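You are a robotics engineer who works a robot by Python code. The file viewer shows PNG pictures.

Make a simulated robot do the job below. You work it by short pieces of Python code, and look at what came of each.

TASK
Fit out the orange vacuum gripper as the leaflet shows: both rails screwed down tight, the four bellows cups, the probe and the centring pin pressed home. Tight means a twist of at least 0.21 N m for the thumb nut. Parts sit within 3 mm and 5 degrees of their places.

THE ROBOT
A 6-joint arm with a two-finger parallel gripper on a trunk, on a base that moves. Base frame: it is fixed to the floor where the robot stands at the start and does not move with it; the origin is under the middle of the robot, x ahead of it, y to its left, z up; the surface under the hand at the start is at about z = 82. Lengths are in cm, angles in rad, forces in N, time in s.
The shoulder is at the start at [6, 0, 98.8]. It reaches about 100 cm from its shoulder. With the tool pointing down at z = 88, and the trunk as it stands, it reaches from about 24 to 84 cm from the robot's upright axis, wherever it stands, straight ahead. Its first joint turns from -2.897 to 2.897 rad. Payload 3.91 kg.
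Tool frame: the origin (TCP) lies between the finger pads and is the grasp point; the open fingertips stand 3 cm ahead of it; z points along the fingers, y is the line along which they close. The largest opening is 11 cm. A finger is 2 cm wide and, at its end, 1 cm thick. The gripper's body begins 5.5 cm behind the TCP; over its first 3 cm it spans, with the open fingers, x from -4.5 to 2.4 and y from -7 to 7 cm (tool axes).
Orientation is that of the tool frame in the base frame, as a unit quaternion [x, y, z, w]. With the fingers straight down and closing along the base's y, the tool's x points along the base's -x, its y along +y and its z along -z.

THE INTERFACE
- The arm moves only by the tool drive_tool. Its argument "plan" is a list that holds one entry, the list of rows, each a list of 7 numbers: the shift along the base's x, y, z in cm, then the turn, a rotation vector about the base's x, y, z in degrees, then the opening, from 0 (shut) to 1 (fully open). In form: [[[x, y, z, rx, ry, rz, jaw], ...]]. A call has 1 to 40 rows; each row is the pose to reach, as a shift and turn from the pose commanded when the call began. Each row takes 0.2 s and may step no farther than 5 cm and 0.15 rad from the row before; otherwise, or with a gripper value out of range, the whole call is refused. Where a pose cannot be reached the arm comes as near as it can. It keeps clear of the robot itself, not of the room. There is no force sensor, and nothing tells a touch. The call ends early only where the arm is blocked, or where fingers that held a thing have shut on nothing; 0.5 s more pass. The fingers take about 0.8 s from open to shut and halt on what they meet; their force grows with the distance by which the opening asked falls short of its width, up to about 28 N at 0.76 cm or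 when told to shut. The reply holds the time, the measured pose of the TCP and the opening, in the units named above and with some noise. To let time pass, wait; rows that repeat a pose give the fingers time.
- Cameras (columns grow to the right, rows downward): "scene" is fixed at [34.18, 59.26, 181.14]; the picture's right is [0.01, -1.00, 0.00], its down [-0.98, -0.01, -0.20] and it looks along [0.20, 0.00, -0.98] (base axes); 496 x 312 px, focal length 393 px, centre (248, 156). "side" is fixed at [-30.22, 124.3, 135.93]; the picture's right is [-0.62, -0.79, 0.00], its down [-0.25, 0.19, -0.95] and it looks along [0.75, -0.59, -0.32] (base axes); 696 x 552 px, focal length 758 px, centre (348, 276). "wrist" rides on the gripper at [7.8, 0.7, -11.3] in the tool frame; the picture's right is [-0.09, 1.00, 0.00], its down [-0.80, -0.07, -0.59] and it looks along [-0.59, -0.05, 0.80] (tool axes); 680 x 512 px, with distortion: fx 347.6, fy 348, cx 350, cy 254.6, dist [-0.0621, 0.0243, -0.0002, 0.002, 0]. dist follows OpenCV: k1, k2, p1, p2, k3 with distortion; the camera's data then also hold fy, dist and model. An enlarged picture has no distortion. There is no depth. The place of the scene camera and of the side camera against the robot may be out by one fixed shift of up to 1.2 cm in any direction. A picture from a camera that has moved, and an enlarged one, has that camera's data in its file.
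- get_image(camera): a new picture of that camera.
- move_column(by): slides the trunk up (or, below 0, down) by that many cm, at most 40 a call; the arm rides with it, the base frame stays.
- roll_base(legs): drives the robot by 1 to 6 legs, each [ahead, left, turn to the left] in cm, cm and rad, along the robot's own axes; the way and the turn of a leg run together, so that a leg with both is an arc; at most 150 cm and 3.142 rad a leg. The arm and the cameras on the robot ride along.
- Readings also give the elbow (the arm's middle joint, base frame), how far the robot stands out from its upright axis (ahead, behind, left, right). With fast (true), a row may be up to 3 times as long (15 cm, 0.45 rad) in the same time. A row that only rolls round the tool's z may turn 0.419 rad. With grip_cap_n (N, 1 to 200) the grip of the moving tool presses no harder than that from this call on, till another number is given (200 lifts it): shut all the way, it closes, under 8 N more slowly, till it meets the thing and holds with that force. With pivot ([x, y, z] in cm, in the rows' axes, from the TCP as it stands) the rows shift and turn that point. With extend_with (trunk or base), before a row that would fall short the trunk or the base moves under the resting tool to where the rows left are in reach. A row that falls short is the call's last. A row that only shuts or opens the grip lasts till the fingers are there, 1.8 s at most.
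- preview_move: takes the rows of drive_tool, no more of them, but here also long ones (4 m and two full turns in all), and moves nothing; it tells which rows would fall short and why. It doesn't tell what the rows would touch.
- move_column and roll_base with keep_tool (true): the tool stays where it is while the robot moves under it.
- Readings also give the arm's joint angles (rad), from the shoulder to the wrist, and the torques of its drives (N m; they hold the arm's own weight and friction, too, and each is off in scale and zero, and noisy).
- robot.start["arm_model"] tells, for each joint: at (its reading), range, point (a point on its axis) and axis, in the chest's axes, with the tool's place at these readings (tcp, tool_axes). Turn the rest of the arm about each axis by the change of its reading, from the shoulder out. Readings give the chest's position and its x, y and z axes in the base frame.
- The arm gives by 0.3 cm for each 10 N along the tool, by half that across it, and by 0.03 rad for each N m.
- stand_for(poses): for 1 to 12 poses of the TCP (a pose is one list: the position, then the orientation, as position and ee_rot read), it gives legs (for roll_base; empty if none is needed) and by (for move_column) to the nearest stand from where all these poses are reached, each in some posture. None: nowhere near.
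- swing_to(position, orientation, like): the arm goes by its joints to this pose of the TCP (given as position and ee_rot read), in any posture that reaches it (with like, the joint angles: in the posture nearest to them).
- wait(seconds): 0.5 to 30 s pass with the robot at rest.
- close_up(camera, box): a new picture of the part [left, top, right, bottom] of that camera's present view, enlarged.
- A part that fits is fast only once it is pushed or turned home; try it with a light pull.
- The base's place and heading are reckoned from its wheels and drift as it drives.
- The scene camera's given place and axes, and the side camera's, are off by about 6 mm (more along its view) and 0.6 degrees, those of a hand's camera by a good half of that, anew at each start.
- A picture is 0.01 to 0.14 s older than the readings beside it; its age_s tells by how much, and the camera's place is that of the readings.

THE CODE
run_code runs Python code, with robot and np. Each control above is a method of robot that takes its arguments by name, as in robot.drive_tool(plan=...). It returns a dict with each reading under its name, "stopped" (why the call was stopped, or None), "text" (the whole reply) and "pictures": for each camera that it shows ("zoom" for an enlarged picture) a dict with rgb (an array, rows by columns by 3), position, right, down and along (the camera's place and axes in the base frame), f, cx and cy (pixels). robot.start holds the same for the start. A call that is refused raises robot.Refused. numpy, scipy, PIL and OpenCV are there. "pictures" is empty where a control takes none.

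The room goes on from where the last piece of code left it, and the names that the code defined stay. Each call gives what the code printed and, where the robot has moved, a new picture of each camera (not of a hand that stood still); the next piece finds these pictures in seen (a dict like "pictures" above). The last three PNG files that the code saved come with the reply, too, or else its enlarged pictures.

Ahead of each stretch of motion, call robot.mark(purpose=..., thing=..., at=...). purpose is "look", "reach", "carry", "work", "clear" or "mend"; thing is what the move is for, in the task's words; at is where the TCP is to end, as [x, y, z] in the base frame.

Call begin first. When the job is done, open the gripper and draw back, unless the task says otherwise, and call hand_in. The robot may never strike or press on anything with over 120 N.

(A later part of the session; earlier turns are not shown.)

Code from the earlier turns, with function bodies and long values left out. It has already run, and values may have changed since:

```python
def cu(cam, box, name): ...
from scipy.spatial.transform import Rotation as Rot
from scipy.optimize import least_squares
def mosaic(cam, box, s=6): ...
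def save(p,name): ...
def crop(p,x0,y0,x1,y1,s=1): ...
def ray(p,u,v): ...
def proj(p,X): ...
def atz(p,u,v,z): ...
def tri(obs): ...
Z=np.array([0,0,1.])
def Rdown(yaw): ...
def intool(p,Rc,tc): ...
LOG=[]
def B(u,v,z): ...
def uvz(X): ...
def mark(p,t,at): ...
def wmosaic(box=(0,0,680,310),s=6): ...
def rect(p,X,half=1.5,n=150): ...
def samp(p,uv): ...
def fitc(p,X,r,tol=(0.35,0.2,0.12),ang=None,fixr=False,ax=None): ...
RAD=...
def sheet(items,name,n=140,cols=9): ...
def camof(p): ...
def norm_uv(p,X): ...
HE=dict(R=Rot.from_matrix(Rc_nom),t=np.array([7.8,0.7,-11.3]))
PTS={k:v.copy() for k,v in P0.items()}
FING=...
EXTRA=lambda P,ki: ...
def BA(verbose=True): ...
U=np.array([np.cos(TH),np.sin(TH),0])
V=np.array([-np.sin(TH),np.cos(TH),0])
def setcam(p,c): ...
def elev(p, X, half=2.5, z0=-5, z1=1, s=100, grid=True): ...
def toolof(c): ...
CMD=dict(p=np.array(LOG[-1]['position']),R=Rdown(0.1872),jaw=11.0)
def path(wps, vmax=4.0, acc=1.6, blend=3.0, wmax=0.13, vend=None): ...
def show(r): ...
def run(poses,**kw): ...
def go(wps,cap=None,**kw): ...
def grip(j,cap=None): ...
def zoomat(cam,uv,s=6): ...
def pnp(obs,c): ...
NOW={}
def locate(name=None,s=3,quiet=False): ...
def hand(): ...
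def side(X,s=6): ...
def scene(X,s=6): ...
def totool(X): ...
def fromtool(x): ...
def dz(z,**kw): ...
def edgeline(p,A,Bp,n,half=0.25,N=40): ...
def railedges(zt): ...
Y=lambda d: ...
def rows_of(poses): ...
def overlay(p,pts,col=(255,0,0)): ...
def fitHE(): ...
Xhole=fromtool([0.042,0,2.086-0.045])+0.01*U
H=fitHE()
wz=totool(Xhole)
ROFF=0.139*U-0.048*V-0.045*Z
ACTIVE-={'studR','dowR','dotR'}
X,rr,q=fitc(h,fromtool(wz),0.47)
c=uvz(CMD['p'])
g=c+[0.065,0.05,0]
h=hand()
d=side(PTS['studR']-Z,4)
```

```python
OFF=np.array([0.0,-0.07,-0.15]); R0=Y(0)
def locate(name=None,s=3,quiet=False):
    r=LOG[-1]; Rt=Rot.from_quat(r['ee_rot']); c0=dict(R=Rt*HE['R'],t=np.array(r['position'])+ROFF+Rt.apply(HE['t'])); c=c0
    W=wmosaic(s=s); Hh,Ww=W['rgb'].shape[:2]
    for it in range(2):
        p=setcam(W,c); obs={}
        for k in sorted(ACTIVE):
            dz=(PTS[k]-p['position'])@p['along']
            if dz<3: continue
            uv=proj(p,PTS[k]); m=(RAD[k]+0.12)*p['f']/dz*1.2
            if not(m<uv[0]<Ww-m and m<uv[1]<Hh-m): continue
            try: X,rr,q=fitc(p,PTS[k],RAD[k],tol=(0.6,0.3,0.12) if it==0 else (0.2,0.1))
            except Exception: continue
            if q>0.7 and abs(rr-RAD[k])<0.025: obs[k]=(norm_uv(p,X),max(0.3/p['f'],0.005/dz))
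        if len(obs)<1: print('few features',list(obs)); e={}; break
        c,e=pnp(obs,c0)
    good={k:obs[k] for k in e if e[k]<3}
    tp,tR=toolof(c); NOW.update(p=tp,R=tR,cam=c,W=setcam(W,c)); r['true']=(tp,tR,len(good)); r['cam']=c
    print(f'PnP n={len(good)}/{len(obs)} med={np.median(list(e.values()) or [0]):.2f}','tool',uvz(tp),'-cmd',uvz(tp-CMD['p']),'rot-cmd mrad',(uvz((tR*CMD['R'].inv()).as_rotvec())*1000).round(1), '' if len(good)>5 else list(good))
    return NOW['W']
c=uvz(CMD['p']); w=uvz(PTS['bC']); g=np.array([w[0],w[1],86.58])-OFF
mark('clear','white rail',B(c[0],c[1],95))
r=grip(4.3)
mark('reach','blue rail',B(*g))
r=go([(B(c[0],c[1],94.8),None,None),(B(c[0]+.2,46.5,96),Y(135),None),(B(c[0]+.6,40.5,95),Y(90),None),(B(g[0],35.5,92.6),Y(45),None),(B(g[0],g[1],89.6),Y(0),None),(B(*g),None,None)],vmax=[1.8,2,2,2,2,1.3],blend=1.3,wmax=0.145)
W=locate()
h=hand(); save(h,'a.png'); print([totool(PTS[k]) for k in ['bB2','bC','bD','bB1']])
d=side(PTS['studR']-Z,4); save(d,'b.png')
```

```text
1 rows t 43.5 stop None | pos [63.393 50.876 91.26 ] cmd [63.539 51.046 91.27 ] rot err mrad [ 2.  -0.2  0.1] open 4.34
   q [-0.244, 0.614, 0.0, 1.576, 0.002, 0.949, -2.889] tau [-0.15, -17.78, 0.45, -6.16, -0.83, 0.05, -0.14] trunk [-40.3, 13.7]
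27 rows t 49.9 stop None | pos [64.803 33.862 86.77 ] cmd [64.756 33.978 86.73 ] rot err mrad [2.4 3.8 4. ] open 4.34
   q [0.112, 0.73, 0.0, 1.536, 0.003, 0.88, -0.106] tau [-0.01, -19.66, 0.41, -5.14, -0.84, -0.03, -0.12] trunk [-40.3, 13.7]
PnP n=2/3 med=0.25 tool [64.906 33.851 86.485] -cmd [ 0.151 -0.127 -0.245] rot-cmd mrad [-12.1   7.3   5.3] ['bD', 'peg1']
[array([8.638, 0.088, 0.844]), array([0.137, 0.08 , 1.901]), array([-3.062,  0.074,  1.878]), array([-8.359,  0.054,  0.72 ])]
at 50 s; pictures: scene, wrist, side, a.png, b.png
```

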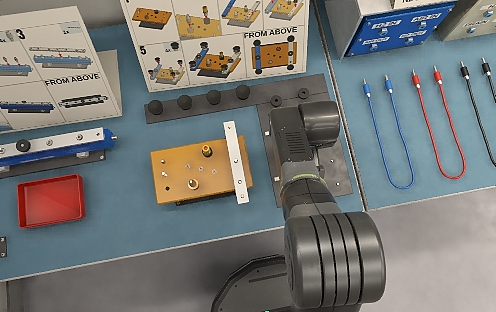

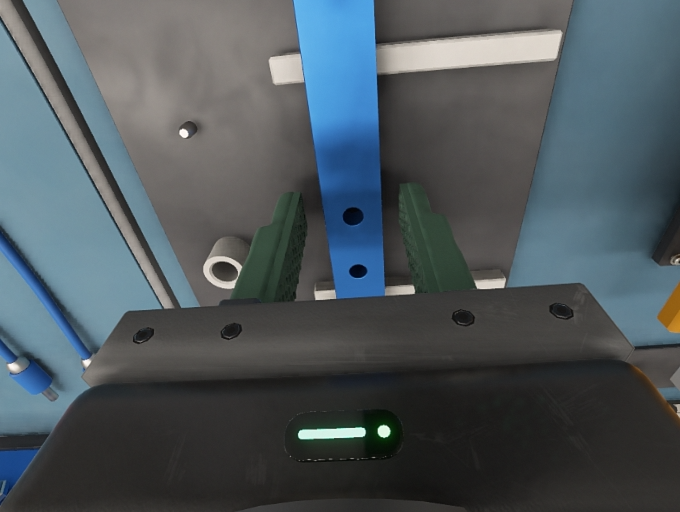

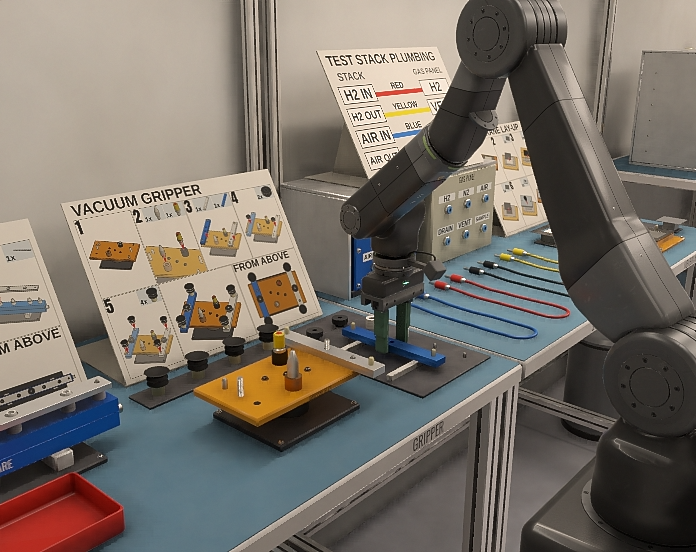

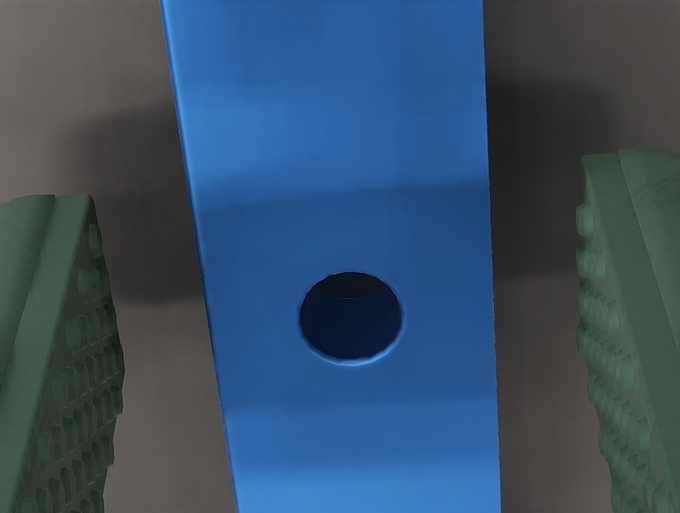

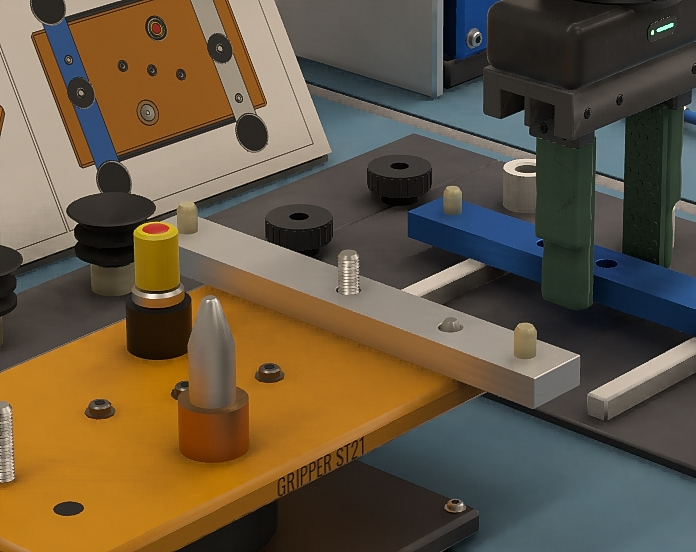

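```python
def pnp(obs,c):
    P=np.array([PTS[k] for k in obs]); o=np.array([v[0] for v in obs.values()]); s=np.array([v[1] for v in obs.values()])
    def e(x):
        d=(Rot.from_rotvec(x[:3]*0.02)*c['R']).inv().apply(P-c['t']-x[3:]); return (d[:,:2]/d[:,2:]-o)/s[:,None]
    w=np.ones(len(P)); x=np.zeros(6)
    for it in range(12):
        x=least_squares(lambda x:np.r_[(e(x)*w[:,None]).ravel(),x[:3]*0.02/0.0015,x[3:]/0.08],x).x
        n=np.linalg.norm(e(x),axis=1); w=1/np.sqrt(1+(n/1.2)**2)
    return dict(R=Rot.from_rotvec(x[:3]*0.02)*c['R'],t=c['t']+x[3:]),dict(zip(obs,n))
def stereo(X,rad,**kw):
    d=side(X); s_=scene(X); Xd,r1,q1=fitc(d,X,rad,tol=(0.6,0.35,0.2)); Xs,r2,q2=fitc(s_,X,rad,tol=(0.6,0.35,0.2))
    Y_,e=tri([(d,*proj(d,Xd)),(s_,*proj(s_,Xs))]); print(uvz(Y_),e,round(r1,3),round(q1,2),round(r2,3),round(q2,2)); return Y_
PTS['wB2']=stereo(B(72.26,50.916,90.42),.28); PTS['wB1']=stereo(B(55.26,50.916,90.42),.28)
ACTIVE|={'wB1','wB2','studR','dowR'}; ACTIVE-={'bB1','bB2','bC','bD'}
r=grip(0)
assert 2.3<r['opening']<2.8
c=uvz(CMD['p']); s=uvz(PTS['studL']); g=np.array([s[0]+0.12,s[1]+0.07,94.65])
mark('carry','blue rail',B(g[0],g[1],91.3))
r=go([(B(c[0],c[1],96.5),None,None),(B(c[0]-0.5,48,99.2),None,None),(B(g[0],g[1],99.2),None,None),(B(*g),None,None)],vmax=[2.5,3.5,3.5,1.5],blend=[5,5,3])
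W=locate()
h=hand(); d=side(PTS['studL'],4); save(h,'a.png'); save(d,'b.png')
bz=np.array([0.137,0,1.95])
X,rr,q=fitc(h,fromtool(bz),0.47); print(uvz(X),rr,q,totool(X),'stud',uvz(PTS['studL']))
for dx in (-8.5,8.5):
    Xb=X+NOW['R'].apply([dx,0,-1.12]); dd=side(Xb); Xd,rr,q=fitc(dd,Xb,.28,tol=(0.6,0.35,0.2)); hh=dict(h); hh['position']=h['position']+Xb-X
    Xt,e=tri([(hh,*proj(h,X)),(dd,*proj(dd,Xd))]); print(rr,q,e,'hole by stereo',uvz(Xt-(Xb-X)))
```

```text
[72.29  50.883 90.404] [0.006, 0.006] 0.292 0.74 0.282 0.93
[55.303 50.907 90.401] [0.002, 0.002] 0.287 0.82 0.285 1.0
1 rows t 51.0 stop None | pos [64.777 33.887 86.81 ] cmd [64.756 33.978 86.73 ] rot err mrad [-4.2 -1.6  4. ] open 2.54
   q [0.106, 0.728, 0.0, 1.541, -0.005, 0.873, -0.096] tau [0.01, -20.22, 0.53, -5.54, -0.86, 0.08, -0.19] trunk [-40.3, 13.7]
18 rows t 55.7 stop None | pos [63.762 67.892 94.47 ] cmd [63.879 67.986 94.65 ] rot err mrad [0.2 2.  6. ] open 2.54
   q [-0.559, 0.656, 0.0, 1.381, 0.0, 1.105, 0.565] tau [0.56, -20.73, 0.32, -7.01, -0.93, 0.06, -0.24] trunk [-40.3, 13.7]
PnP n=4/5 med=0.77 tool [63.917 67.938 94.577] -cmd [ 0.039 -0.049 -0.073] rot-cmd mrad [0.4 1.  4. ] ['scr1', 'scr2', 'scr3', 'studR']
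[63.858 67.947 92.627] 0.46744868399812467 0.8555555555555555 [0.057 0.008 1.95 ] stud [63.759 67.916 90.802]
0.18679764009983865 0.4777777777777778 [0.04, 0.04] hole by stereo [63.869 67.974 92.669]
0.28273472037073716 0.8888888888888888 [0.016, 0.016] hole by stereo [63.978 67.947 92.452]
at 56 s; pictures: scene, wrist, side, a.png, b.png
```

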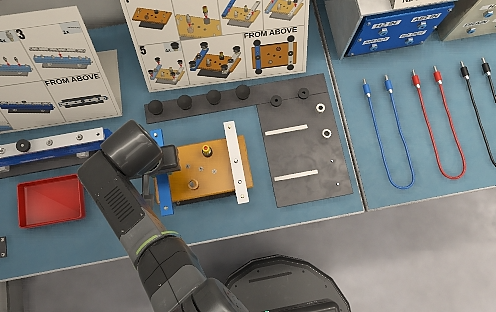

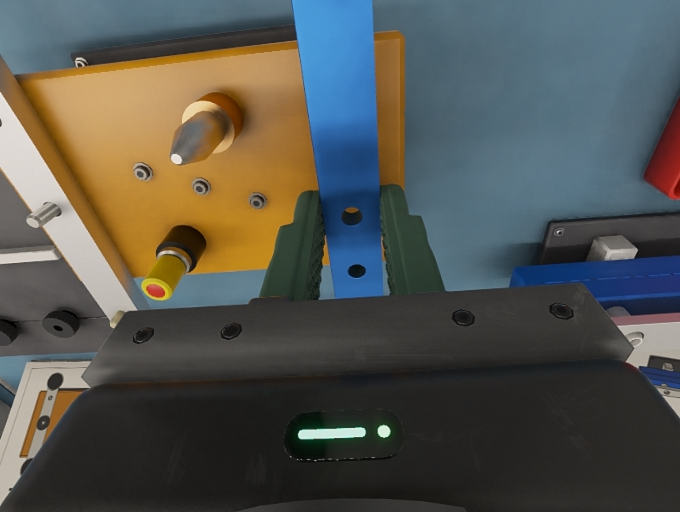

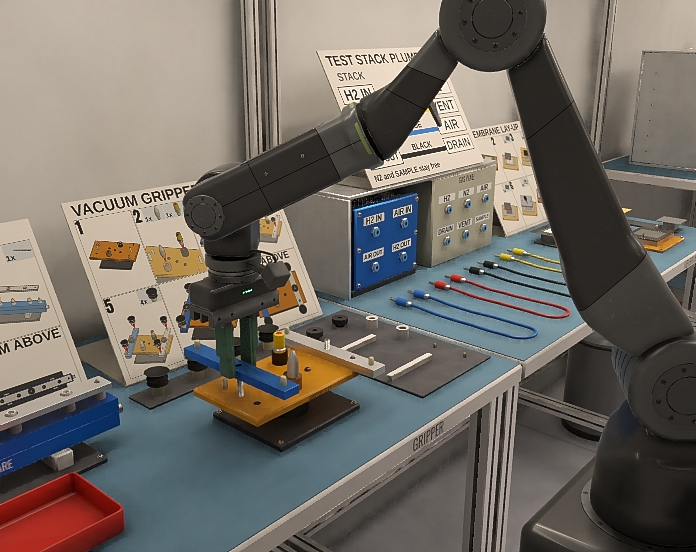

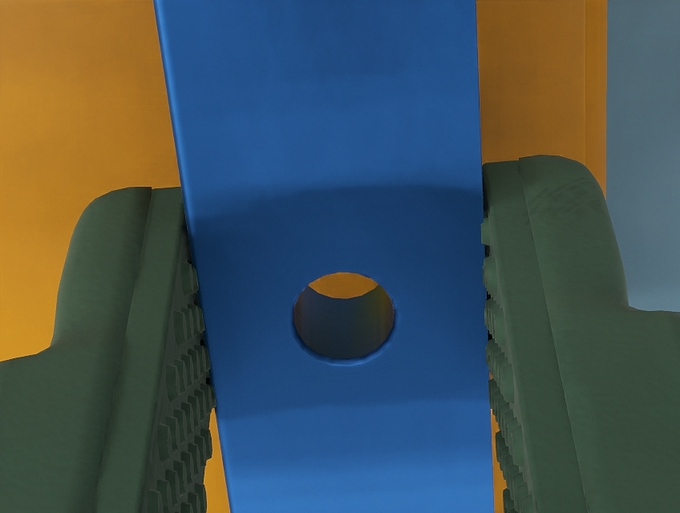

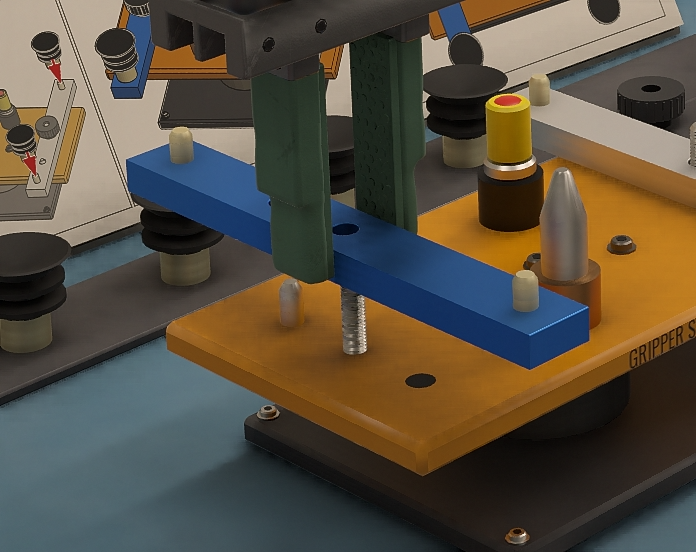

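```python
PTS['pin']=stereo(PTS['bushB']+3.7*Z,.2); PTS['probe']=stereo(PTS['bushK']+2.8*Z,.487)
PTS['hold1']=stereo(B(74.76,26.91,84.2),.62); PTS['hold2']=stereo(B(67.76,26.91,84.2),.72)
ACTIVE|={'pin','probe'}
W=locate()
Xa=stereo(B(72.4,67.97,93.65),.28); Xb=stereo(B(55.45,67.93,93.6),.28)
d=side(PTS['studL']); Xd,rr,q=fitc(d,B(63.9,67.95,92.55),.46,tol=(0.6,0.35,0.2)); h=hand(); X,_,_=fitc(h,fromtool([.057,0,1.95]),0.47)
Xt,e=tri([(h,*proj(h,X)),(d,*proj(d,Xd))]); print(rr,q,e,uvz(Xt),totool(Xt))
save(scene(PTS['studL']+2*Z,3),'a.png')
```

```text
[60.207 61.617 93.608] [0.001, 0.001] 0.202 0.86 0.206 1.0
[67.406 57.212 92.719] [0.001, 0.001] 0.494 0.9 0.494 0.98
[74.74  26.927 84.145] [0.001, 0.001] 0.534 0.44 0.591 1.0
[67.748 26.921 84.139] [0.001, 0.001] 0.637 0.52 0.69 1.0
PnP n=6/6 med=0.59 tool [63.928 67.943 94.584] -cmd [ 0.049 -0.043 -0.066] rot-cmd mrad [0.4 1.6 3.3] 
[72.439 67.959 93.595] [0.01, 0.01] 0.288 0.76 0.284 1.0
[55.45  68.002 93.624] [0.012, 0.012] 0.283 0.9 0.282 1.0
0.4442552585764047 0.8444444444444444 [0.004, 0.004] [63.965 67.941 92.465] [-0.04  -0.003  2.119]
at 56 s; pictures: a.png
```

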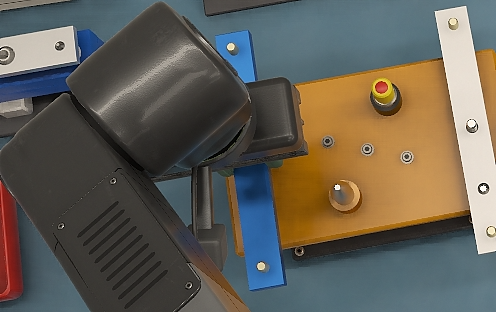

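```python
RAD.update(hold1=0.59,hold2=0.69); ACTIVE|={'hold1','hold2'}; ACTIVE-={'dotL'}
c=uvz(CMD['p']); g=c+[-0.18,-0.035,0]
r=go([(B(g[0],g[1],94.35),None,None),(B(g[0],g[1],93.6),None,None)],vmax=0.45,blend=0.15)
if r['position'][2]-CMD['p'][2]<0.15 and not r['stopped']:
    r=dz(91.42,vmax=0.55)
W=locate()
h=hand(); d=side(PTS['studL']-Z,4); save(h,'a.png'); save(d,'b.png')
print('hole',uvz(fromtool([-0.03,0,2.1])))
```

```text
3 rows t 56.7 stop None | pos [63.553 67.808 93.59 ] cmd [63.699 67.951 93.6  ] rot err mrad [-1.8  2.2  4. ] open 2.54
   q [-0.559, 0.668, 0.0, 1.4, 0.0, 1.073, 0.567] tau [0.33, -20.53, 0.39, -6.83, -0.97, -0.03, -0.23] trunk [-40.3, 13.7]
5 rows t 58.0 stop None | pos [63.589 67.893 91.37 ] cmd [63.699 67.951 91.42 ] rot err mrad [0.2 2.  4. ] open 2.55
   q [-0.559, 0.698, 0.0, 1.417, 0.0, 1.026, 0.567] tau [0.61, -19.61, 0.42, -6.35, -0.78, 0.12, -0.15] trunk [-40.3, 13.7]
PnP n=6/6 med=0.34 tool [63.788 67.881 91.366] -cmd [ 0.089 -0.07  -0.054] rot-cmd mrad [-0.5  1.8  2.4] 
hole [63.814 67.88  89.266]
at 58 s; pictures: scene, wrist, side, a.png, b.png
```

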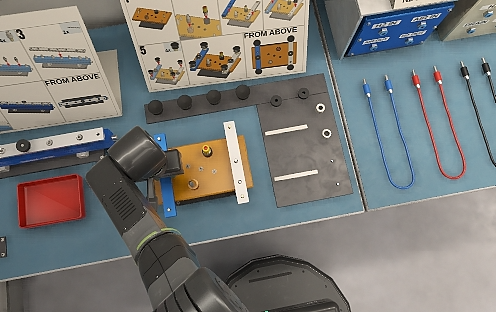

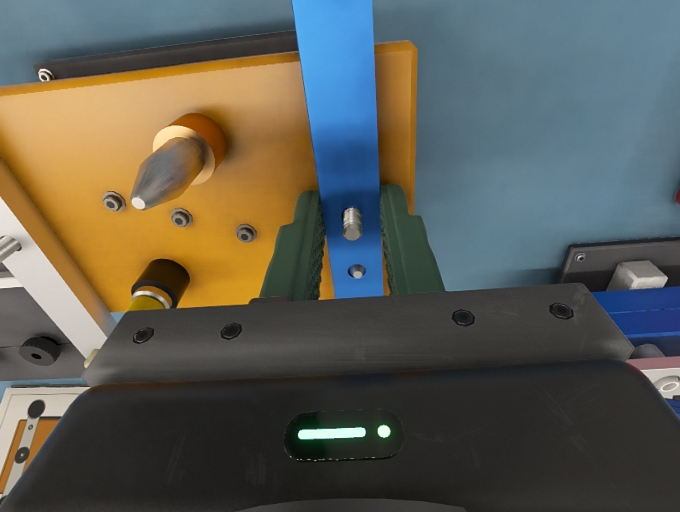

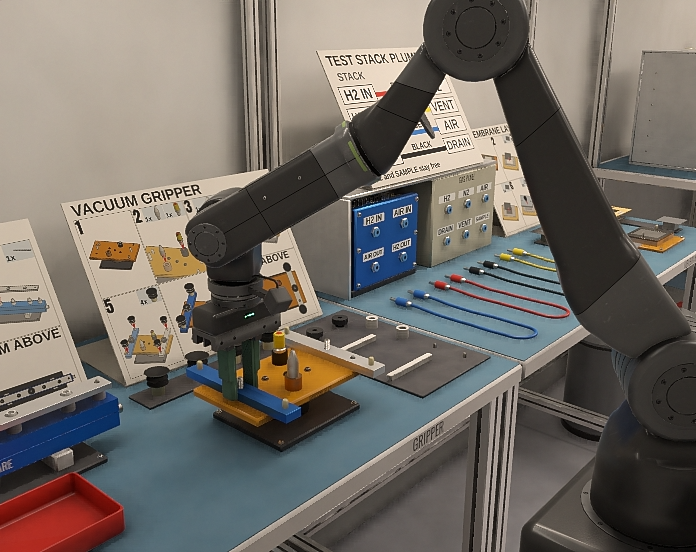

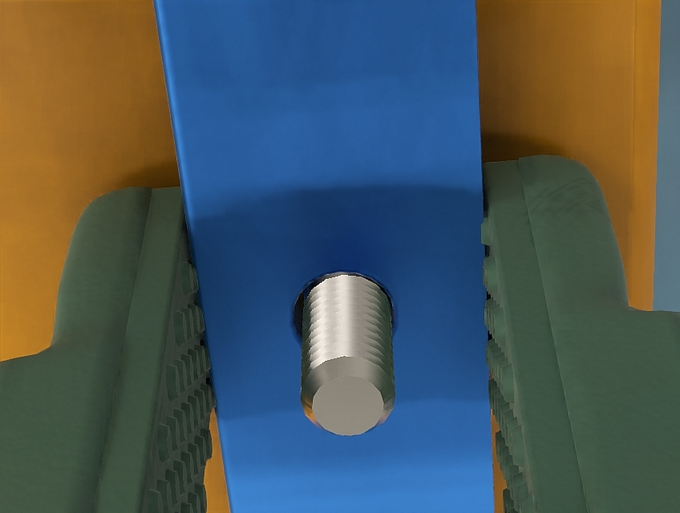

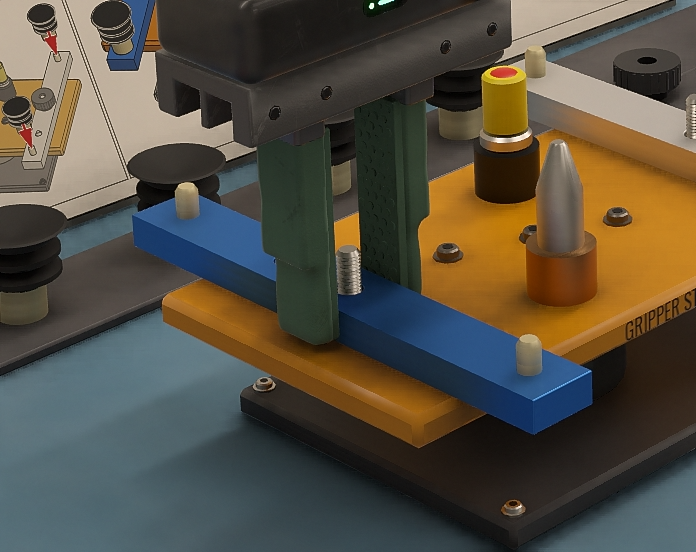

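```python
OFF=np.array([0.0,-0.05,-0.12])
c=uvz(CMD['p']); w=uvz(PTS['nut1']); g=np.array([w[0],w[1],86.05])-OFF
mark('clear','blue rail',B(c[0],c[1],97))
r=grip(4.3)
mark('reach','thumb nut',B(*g))
r=go([(B(c[0],c[1],99.5),None,None),(B(g[0],g[1],97.5),None,4.8),(B(*g),None,None)],vmax=[2.5,4,2],blend=[3.5,5])
W=locate()
h=hand(); save(h,'a.png'); print(totool(PTS['nut1']))
PTS['bB1']=stereo(B(72.3,67.9,90.4),.28); PTS['bB2']=stereo(B(55.3,67.9,90.4),.28); ACTIVE|={'bB1','bB2'}
d=side(PTS['nut1'],5); save(d,'b.png')
```

```text
1 rows t 58.8 stop None | pos [63.581 67.793 91.34 ] cmd [63.699 67.951 91.42 ] rot err mrad [-1.8  2.2  2. ] open 4.34
   q [-0.559, 0.7, 0.0, 1.417, 0.0, 1.025, 0.567] tau [0.16, -19.75, 0.63, -6.48, -0.86, 0.11, -0.13] trunk [-40.3, 13.7]
19 rows t 63.5 stop None | pos [78.9  37.63 86.04] cmd [78.867 37.77  86.17 ] rot err mrad [2.4 3.8 4. ] open 4.63
   q [0.03, 0.97, 0.0, 1.058, 0.002, 1.115, -0.023] tau [0.33, -25.33, 0.47, -7.15, -0.9, 0.06, -0.12] trunk [-40.3, 13.7]
PnP n=3/3 med=0.54 tool [78.942 37.547 86.095] -cmd [ 0.075 -0.223 -0.075] rot-cmd mrad [1.9 4.4 3.6] ['hold1', 'nut1', 'nut2']
[0.065 0.169 2.085]
[72.263 67.862 90.403] [0.002, 0.002] 0.29 0.82 0.284 1.0
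[55.268 67.897 90.403] [0.001, 0.001] 0.281 0.84 0.284 1.0
at 64 s; pictures: scene, wrist, side, a.png, b.png
```

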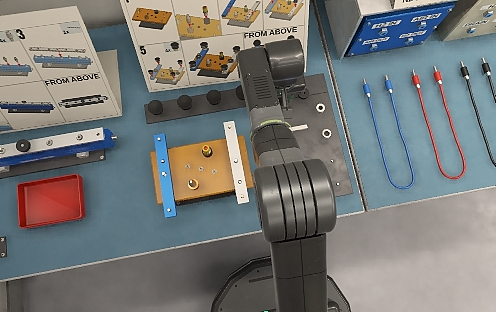

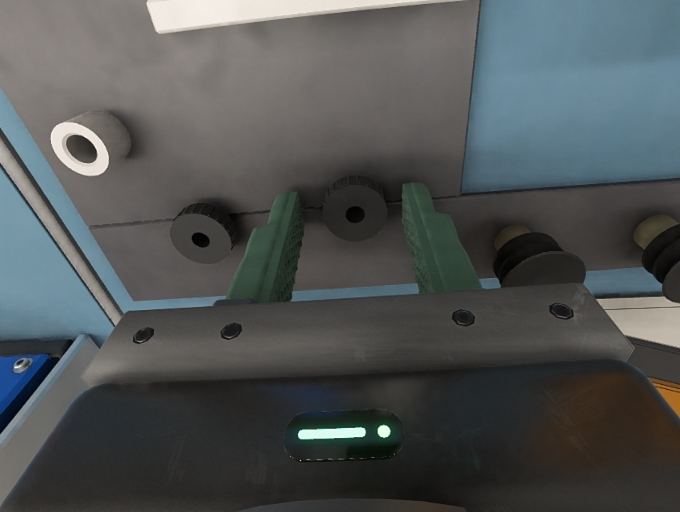

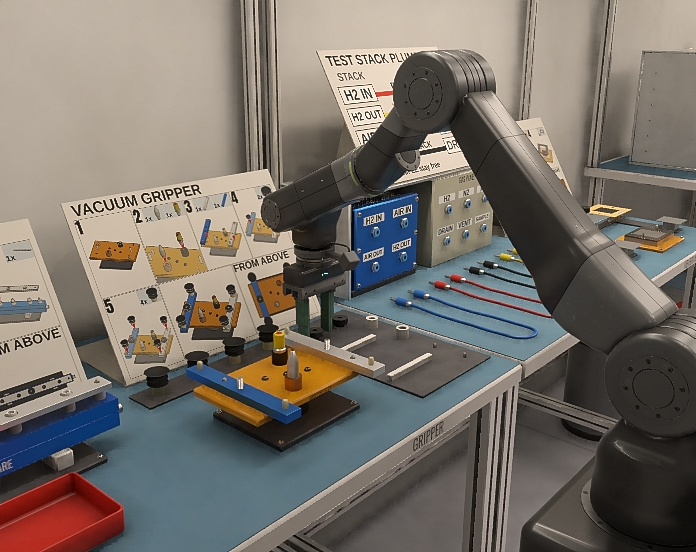

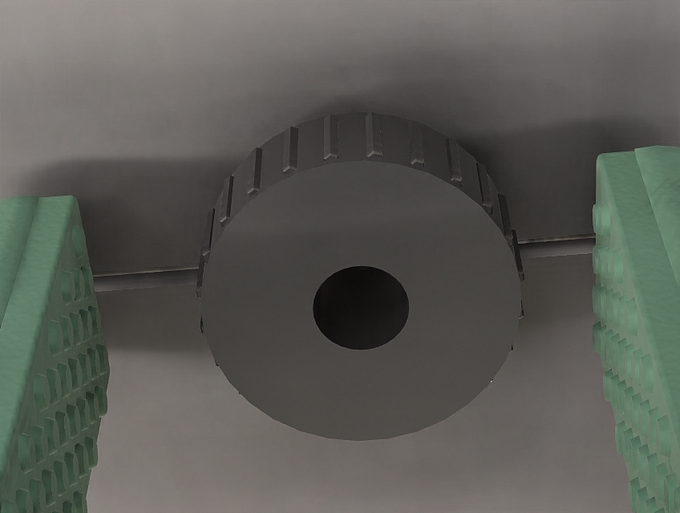

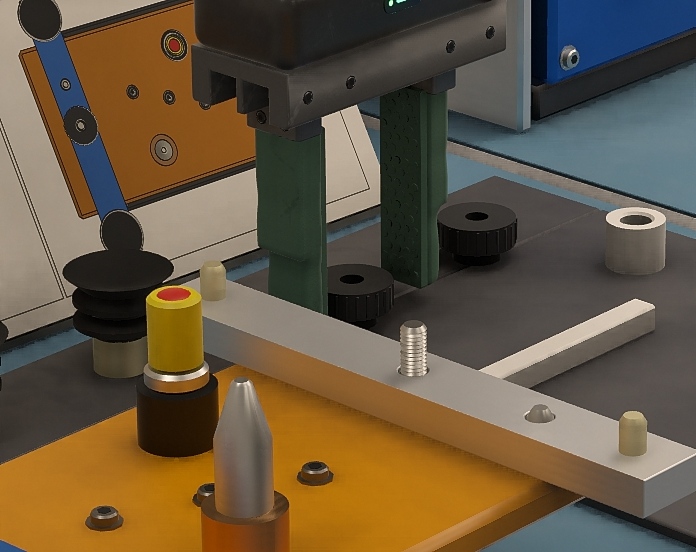

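```python
p=CMD['p']+0.13*V-0.08*U
r=run([(p,CMD['R'],3.8),(p,CMD['R'],0.0)])
ACTIVE-={'nut1'}
W=locate()
h=hand(); save(h,'a.png')
X,rr,q=fitc(h,PTS['nut1'],0.42); print(uvz(X),rr,q,totool(X)); X,rr,q=fitc(h,X,1.46); print(uvz(X),rr,q,totool(X)); nz=totool(X)
```

```text
2 rows t 64.4 stop None | pos [78.754 37.717 86.15 ] cmd [78.787 37.9   86.17 ] rot err mrad [2.2 1.8 4. ] open 2.78
   q [0.026, 0.967, 0.0, 1.066, 0.002, 1.108, -0.019] tau [0.42, -25.51, 0.63, -6.86, -0.88, -0.03, -0.2] trunk [-40.3, 13.7]
PnP n=2/2 med=0.28 tool [78.802 37.746 86.133] -cmd [ 0.015 -0.154 -0.037] rot-cmd mrad [2.2 2.4 4.3] ['hold1', 'nut2']
[78.873 37.746 84.011] 0.4355356271161875 1.0 [-0.077 -0.004  2.122]
[78.871 37.754 84.011] 1.4512824937461013 0.6777777777777778 [-0.074  0.004  2.122]
at 64 s; pictures: scene, wrist, side, a.png
```

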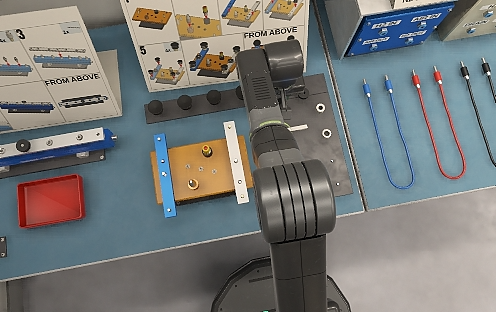

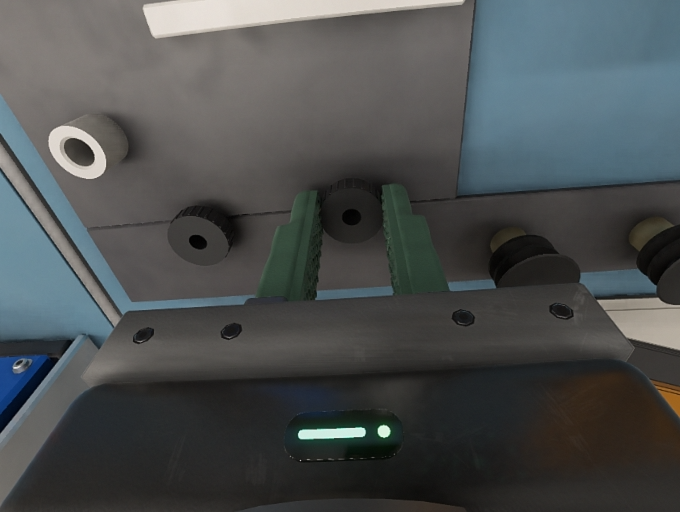

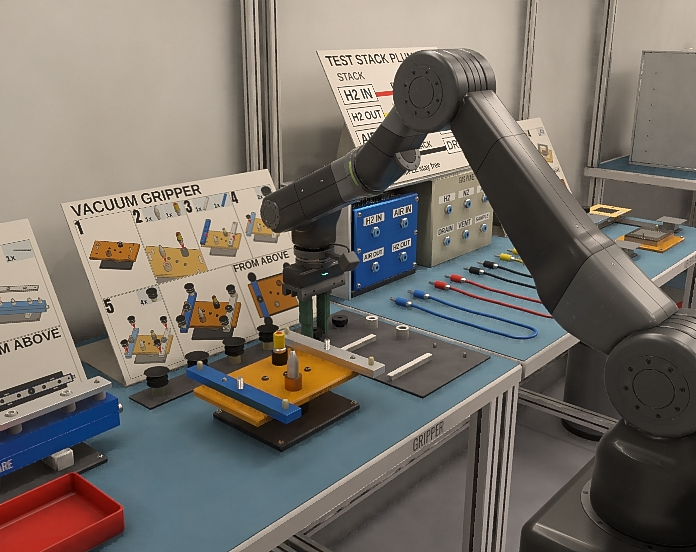

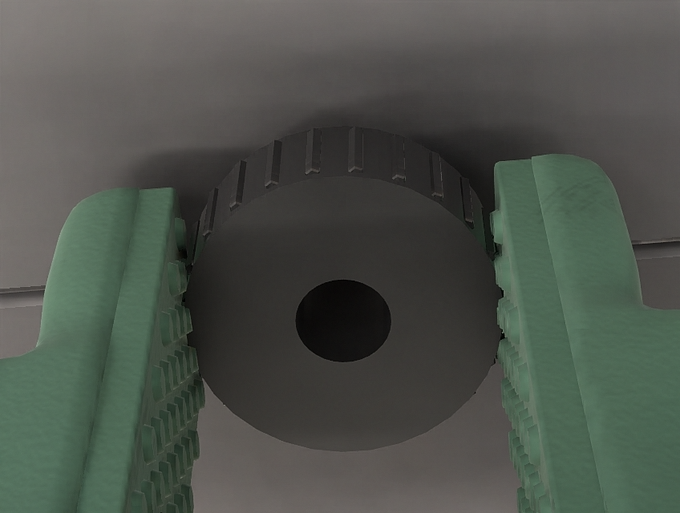

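```python
c=uvz(CMD['p']); s=uvz(PTS['studR']); g=np.array([s[0]+0.075-0.08,s[1]+0.1,95.05])
poses=path([(B(c[0],c[1],88.5),None,None),(B(c[0]-1.0,c[1]+0.8,94),Y(45),None),(B(73,42.5,97.3),Y(90),None),(B(66.5,48.3,97.8),Y(135),None),(B(g[0],g[1],96.0),Y(180),None),(B(*g),None,None)],vmax=[1.5,2,2,2,2,0.7],blend=1.5,wmax=0.145)
print(len(poses),robot.preview_move(plan=[rows_of(poses)])['text'])
mark('carry','thumb nut',B(g[0],g[1],94.4))
r=run(poses)
ACTIVE-={'studR'}; ACTIVE|={'studL','dowL'}
W=locate()
h=hand(); d=side(PTS['studR']+0.5*Z); save(h,'a.png'); save(d,'b.png')
X,rr,q=fitc(h,fromtool(nz),0.42); print(uvz(X),rr,q,totool(X),'stud',s)
save(elev(d,PTS['studR'],3,-2,3.5),'c.png')
```

```text
26 every row is in reach
26 rows t 70.1 stop None | pos [63.691 51.005 94.97 ] cmd [63.754 51.016 95.05 ] rot err mrad [ 0.4  4.  -3.9] open 2.78
   q [-0.244, 0.562, 0.0, 1.531, 0.002, 1.052, -2.882] tau [-0.45, -17.56, 0.37, -6.22, -0.9, -0.1, -0.12] trunk [-40.3, 13.7]
PnP n=8/8 med=0.33 tool [63.826 50.966 94.944] -cmd [ 0.073 -0.05  -0.106] rot-cmd mrad [ 0.1  3.4 -4.6] 
[63.744 50.971 92.822] 0.43638683679156137 1.0 [-0.075 -0.004  2.122] stud [63.759 50.916 90.802]
at 70 s; pictures: scene, wrist, side, a.png, b.png, c.png
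```

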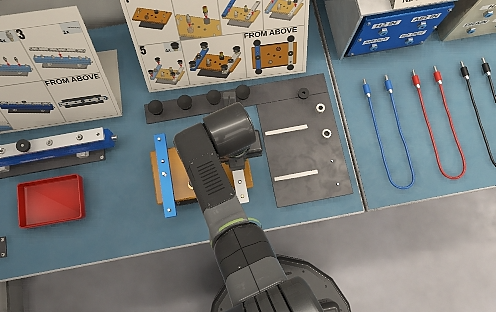

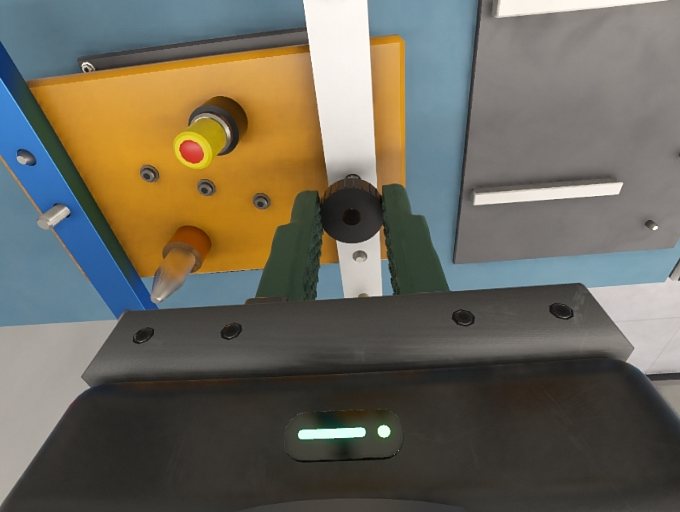

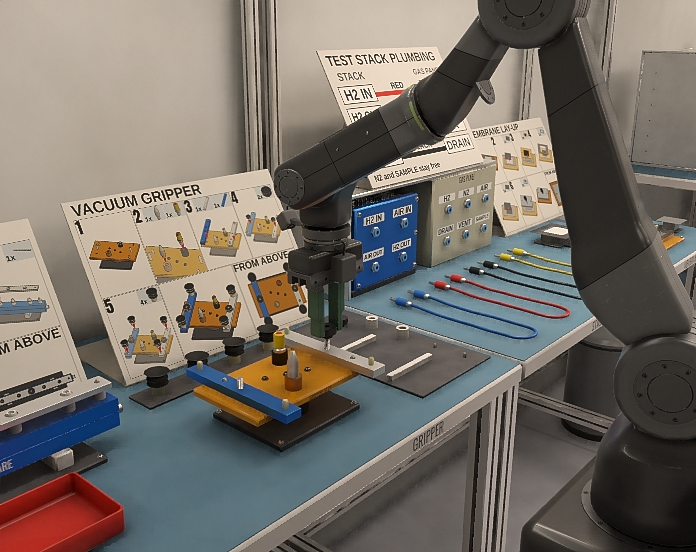

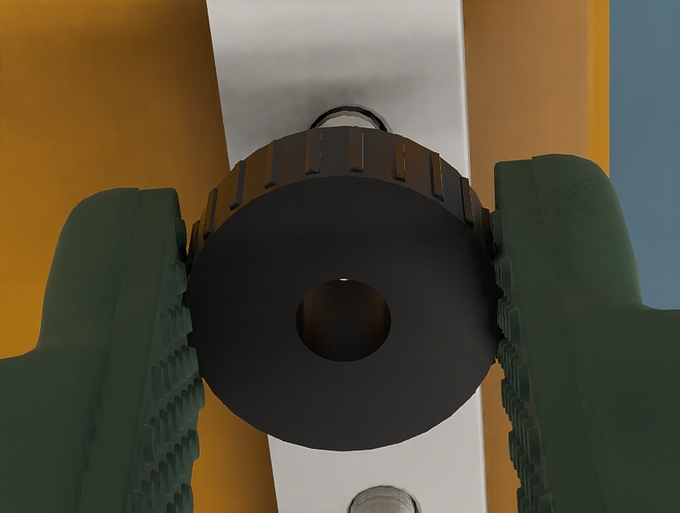

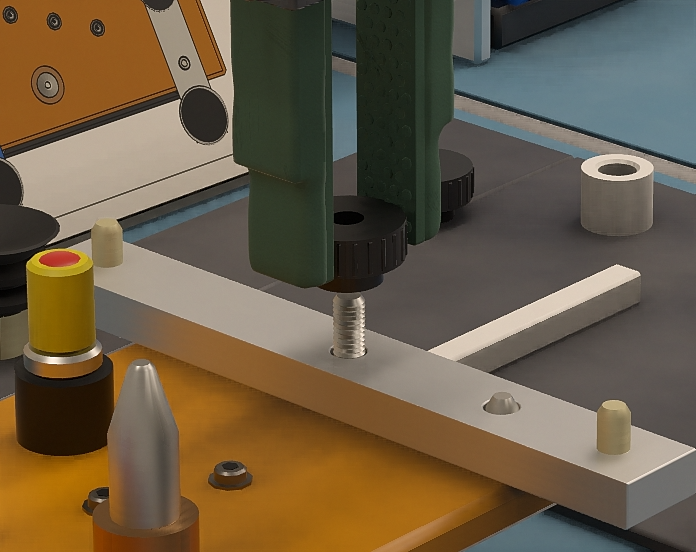

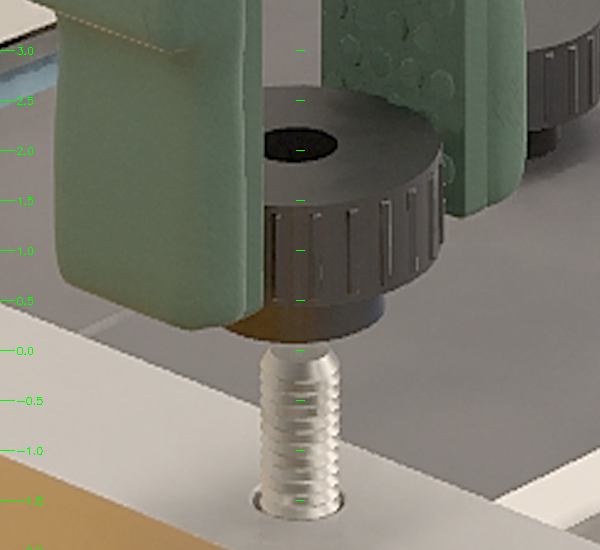

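```python
c=uvz(CMD['p']); g=c+[0.015,-0.05,0]
r=go([(B(g[0],g[1],94.8),None,None),(B(g[0],g[1],94.2),None,None)],vmax=0.3,blend=0.12)
def nutlook(k):
    W=locate()
    h=hand(); d=side(PTS[k]+0.5*Z); save(h,'a.png')
    X,rr,q=fitc(h,fromtool(nz),0.43); print('nut',uvz(X),round(rr,3),q,totool(X))
    save(elev(d,PTS[k],3,-2.5,3),'c.png'); return h,d
h,d=nutlook('studR')
```

```text
4 rows t 71.2 stop None | pos [63.71 50.94 94.36] cmd [63.769 50.966 94.2  ] rot err mrad [ 0.2  2.  -3.9] open 2.78
   q [-0.246, 0.572, 0.0, 1.536, 0.0, 1.035, -2.88] tau [-0.75, -14.64, 0.51, -4.97, -0.43, -0.43, -0.16] trunk [-40.3, 13.7]
PnP n=7/7 med=0.24 tool [63.871 50.997 94.317] -cmd [0.102 0.031 0.117] rot-cmd mrad [-1.   1.8 -5.1] 
nut [63.792 50.999 92.195] 0.436 1.0 [-0.075 -0.003  2.122]
at 71 s; pictures: scene, wrist, side, a.png, c.png
```

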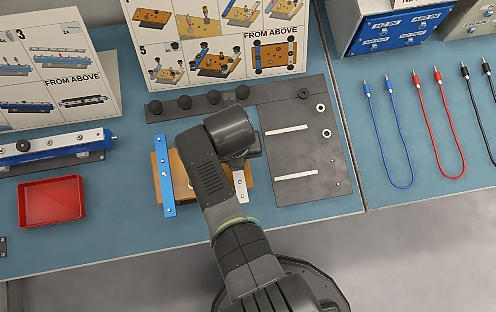

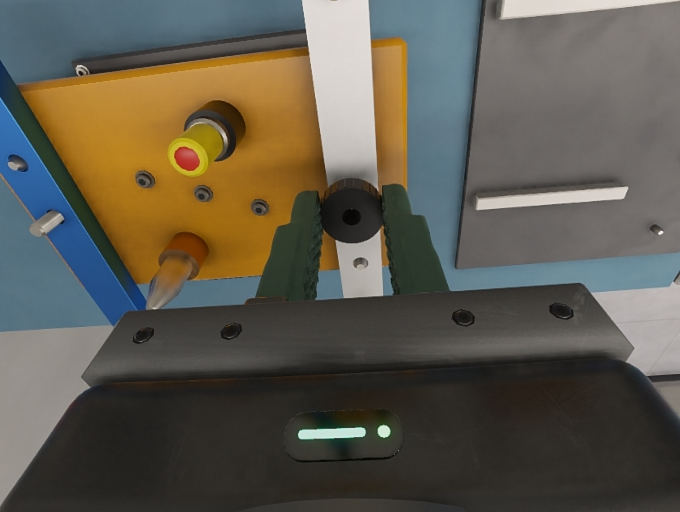

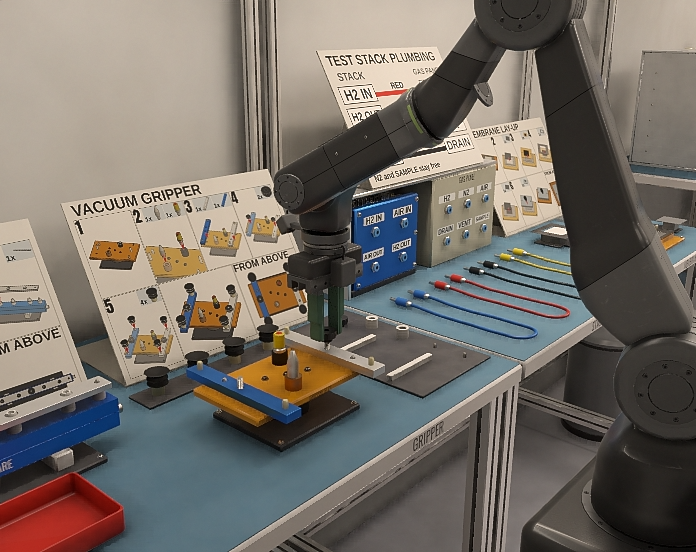

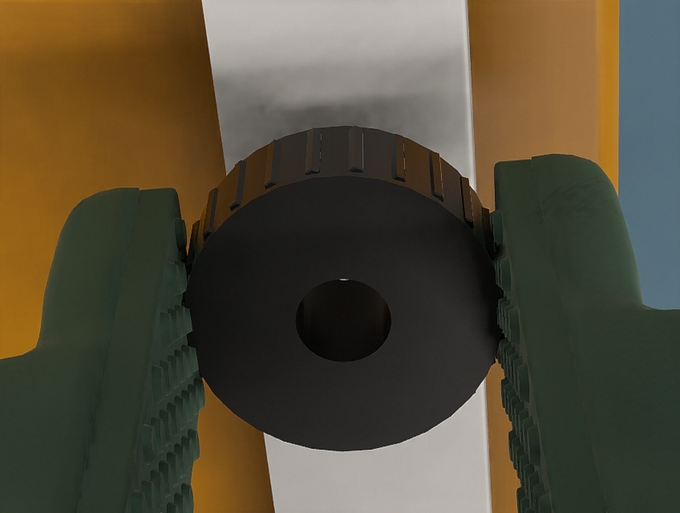

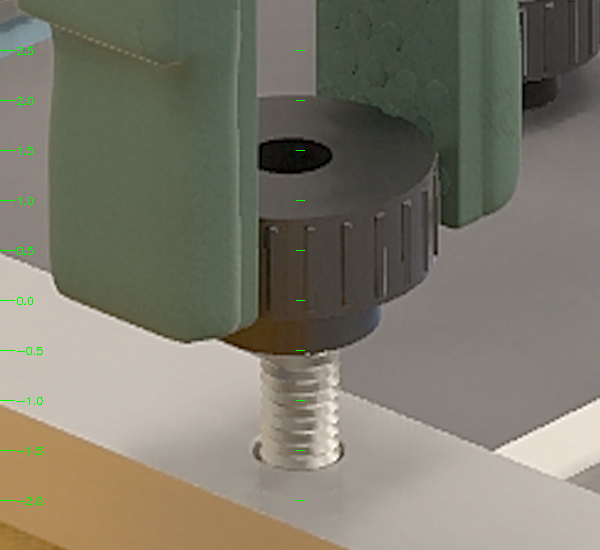

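```python
YAW=dict(a=180.0)
def turnposes(a1,centre,z1,ecc=(0,0),jaw=None,step=23.5):
    a0=YAW['a']; D=a1-a0; n=int(np.ceil(abs(D)/step+1.0))
    wts=np.ones(n); wts[0]=wts[-1]=0.5; s=np.cumsum(wts)/wts.sum()
    out=[]; z0=CMD['p'][2]
    for t in s:
        R=Y(a0+D*t); p=B(centre[0],centre[1],z0+(z1-z0)*t)-R.apply([ecc[0],ecc[1],0])
        out.append((p,R,CMD['jaw'] if jaw is None else jaw))
    return out
def turn(a1,centre,z1,cap=None,**kw):
    r=run(turnposes(a1,centre,z1,**kw),**({} if cap is None else dict(grip_cap_n=cap))); YAW['a']=a1; return r
CEN=s[:2]-[0.08,-0.02]
mark('work','thumb nut',B(CEN[0],CEN[1],93.1))
r=turn(-152,CEN,94.08,ecc=(-0.075,0))
h,d=nutlook('studR')
```

```text
16 rows t 74.9 stop None | pos [63.591 50.962 93.99 ] cmd [63.745 50.971 94.08 ] rot err mrad [-2.3  1.7  1.4] open 2.78
   q [-0.246, 0.572, 0.0, 1.548, -0.002, 1.021, 2.909] tau [0.34, -17.83, 0.62, -6.29, -0.95, 0.09, -0.24] trunk [-40.3, 13.7]
PnP n=6/6 med=0.35 tool [63.727 50.945 93.958] -cmd [-0.018 -0.026 -0.122] rot-cmd mrad [-1.7  0.7  1.8] 
nut [63.658 50.91  91.836] 0.436 1.0 [-0.074 -0.004  2.122]
at 75 s; pictures: scene, wrist, side, a.png, c.png
```

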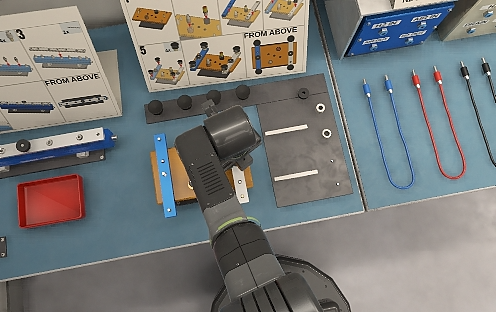

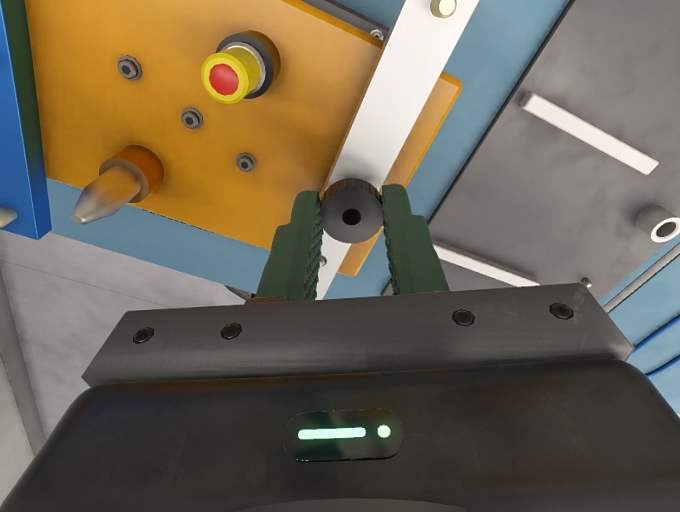

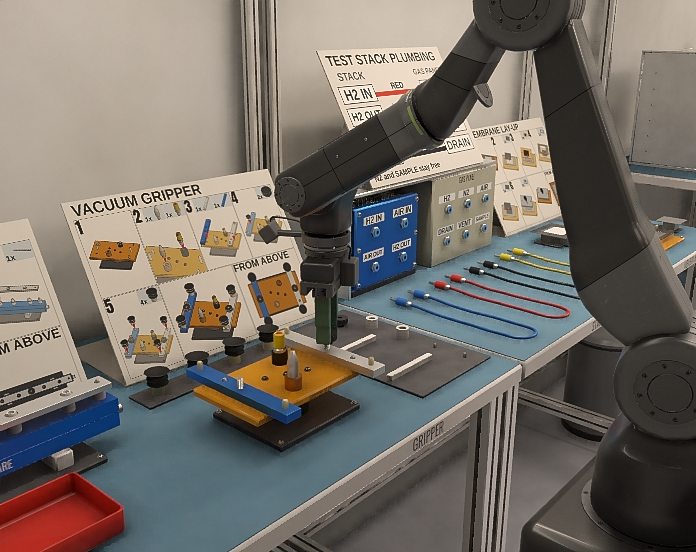

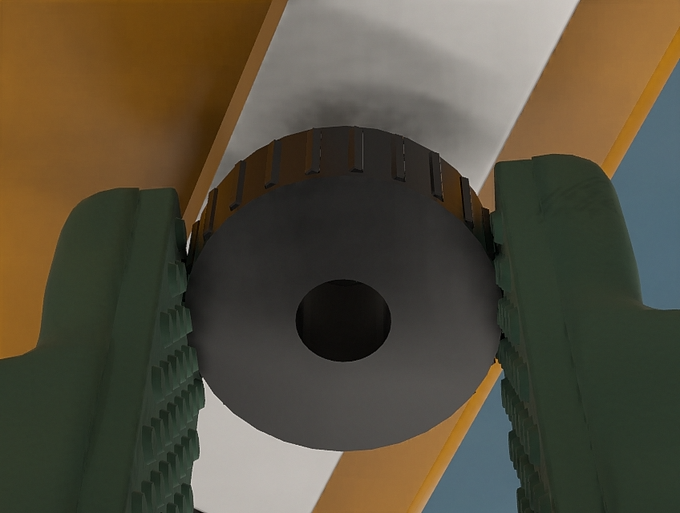

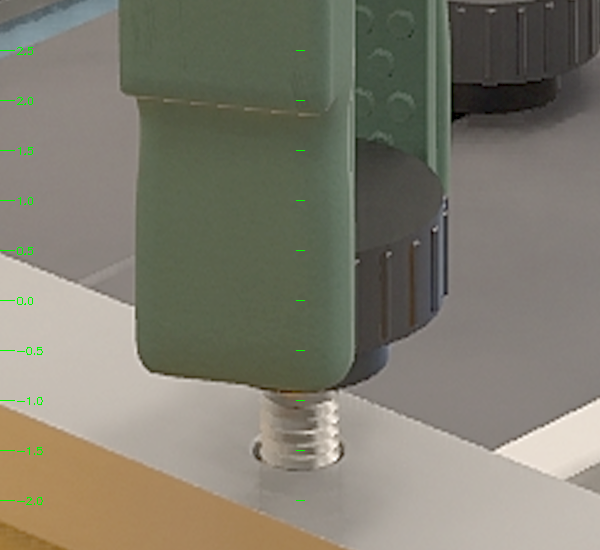

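```python
r=grip(4.0)
r=turn(180,CEN,94.08)
def nutfree(k,zg):
    W=locate(); h=hand(); d=side(PTS[k]+0.5*Z); save(h,'a.png'); save(elev(d,PTS[k],3,-2.5,3),'c.png')
    best=None
    for z in zg+np.array([0,-.2,.2,-.4,-.6,-.8]):
        X0=PTS[k].copy(); X0[2]=z; X,rr,q=fitc(h,X0,1.45,tol=(0.4,0.2,0.1),fixr=True)
        if best is None or q>best[2]: best=(X,rr,q)
    X=best[0]; o,dd=ray(h,*proj(h,X)); t=((PTS[k]-o)[:2]@dd[:2])/(dd[:2]@dd[:2]); Xa=o+t*dd
    Xd,rr,q=fitc(d,Xa,0.42,tol=(0.6,0.3,0.15),fixr=True); Xt,e=tri([(h,*proj(h,X)),(d,*proj(d,Xd))])
    print('nut top on axis',uvz(Xa),round(best[2],2),'stereo',uvz(Xt),e,round(q,2),'tool',totool(Xt)); return Xt,h
X,h=nutfree('studR',91.85)
```

```text
1 rows t 75.6 stop None | pos [63.591 51.013 94.03 ] cmd [63.745 50.971 94.08 ] rot err mrad [-2.3  1.7  1.4] open 3.98
   q [-0.248, 0.572, 0.0, 1.546, -0.002, 1.023, 2.909] tau [0.05, -17.56, 0.5, -6.34, -0.85, 0.0, -0.21] trunk [-40.3, 13.7]
16 rows t 79.2 stop None | pos [63.624 50.915 93.96 ] cmd [63.679 50.936 94.08 ] rot err mrad [-0.4 -4.   4. ] open 3.98
   q [-0.246, 0.572, 0.0, 1.55, -0.002, 1.016, -2.885] tau [0.15, -17.84, 0.32, -6.29, -0.88, -0.09, -0.14] trunk [-40.3, 13.7]
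PnP n=7/7 med=0.25 tool [63.723 50.928 93.908] -cmd [ 0.045 -0.008 -0.172] rot-cmd mrad [-2.  -3.5  1.5] 
nut top on axis [63.759 50.913 91.389] 0.78 stereo [63.763 50.911 91.398] [0.001, 0.001] 0.93 tool [0.031 0.011 2.509]
at 79 s; pictures: scene, wrist, side, a.png, c.png
```

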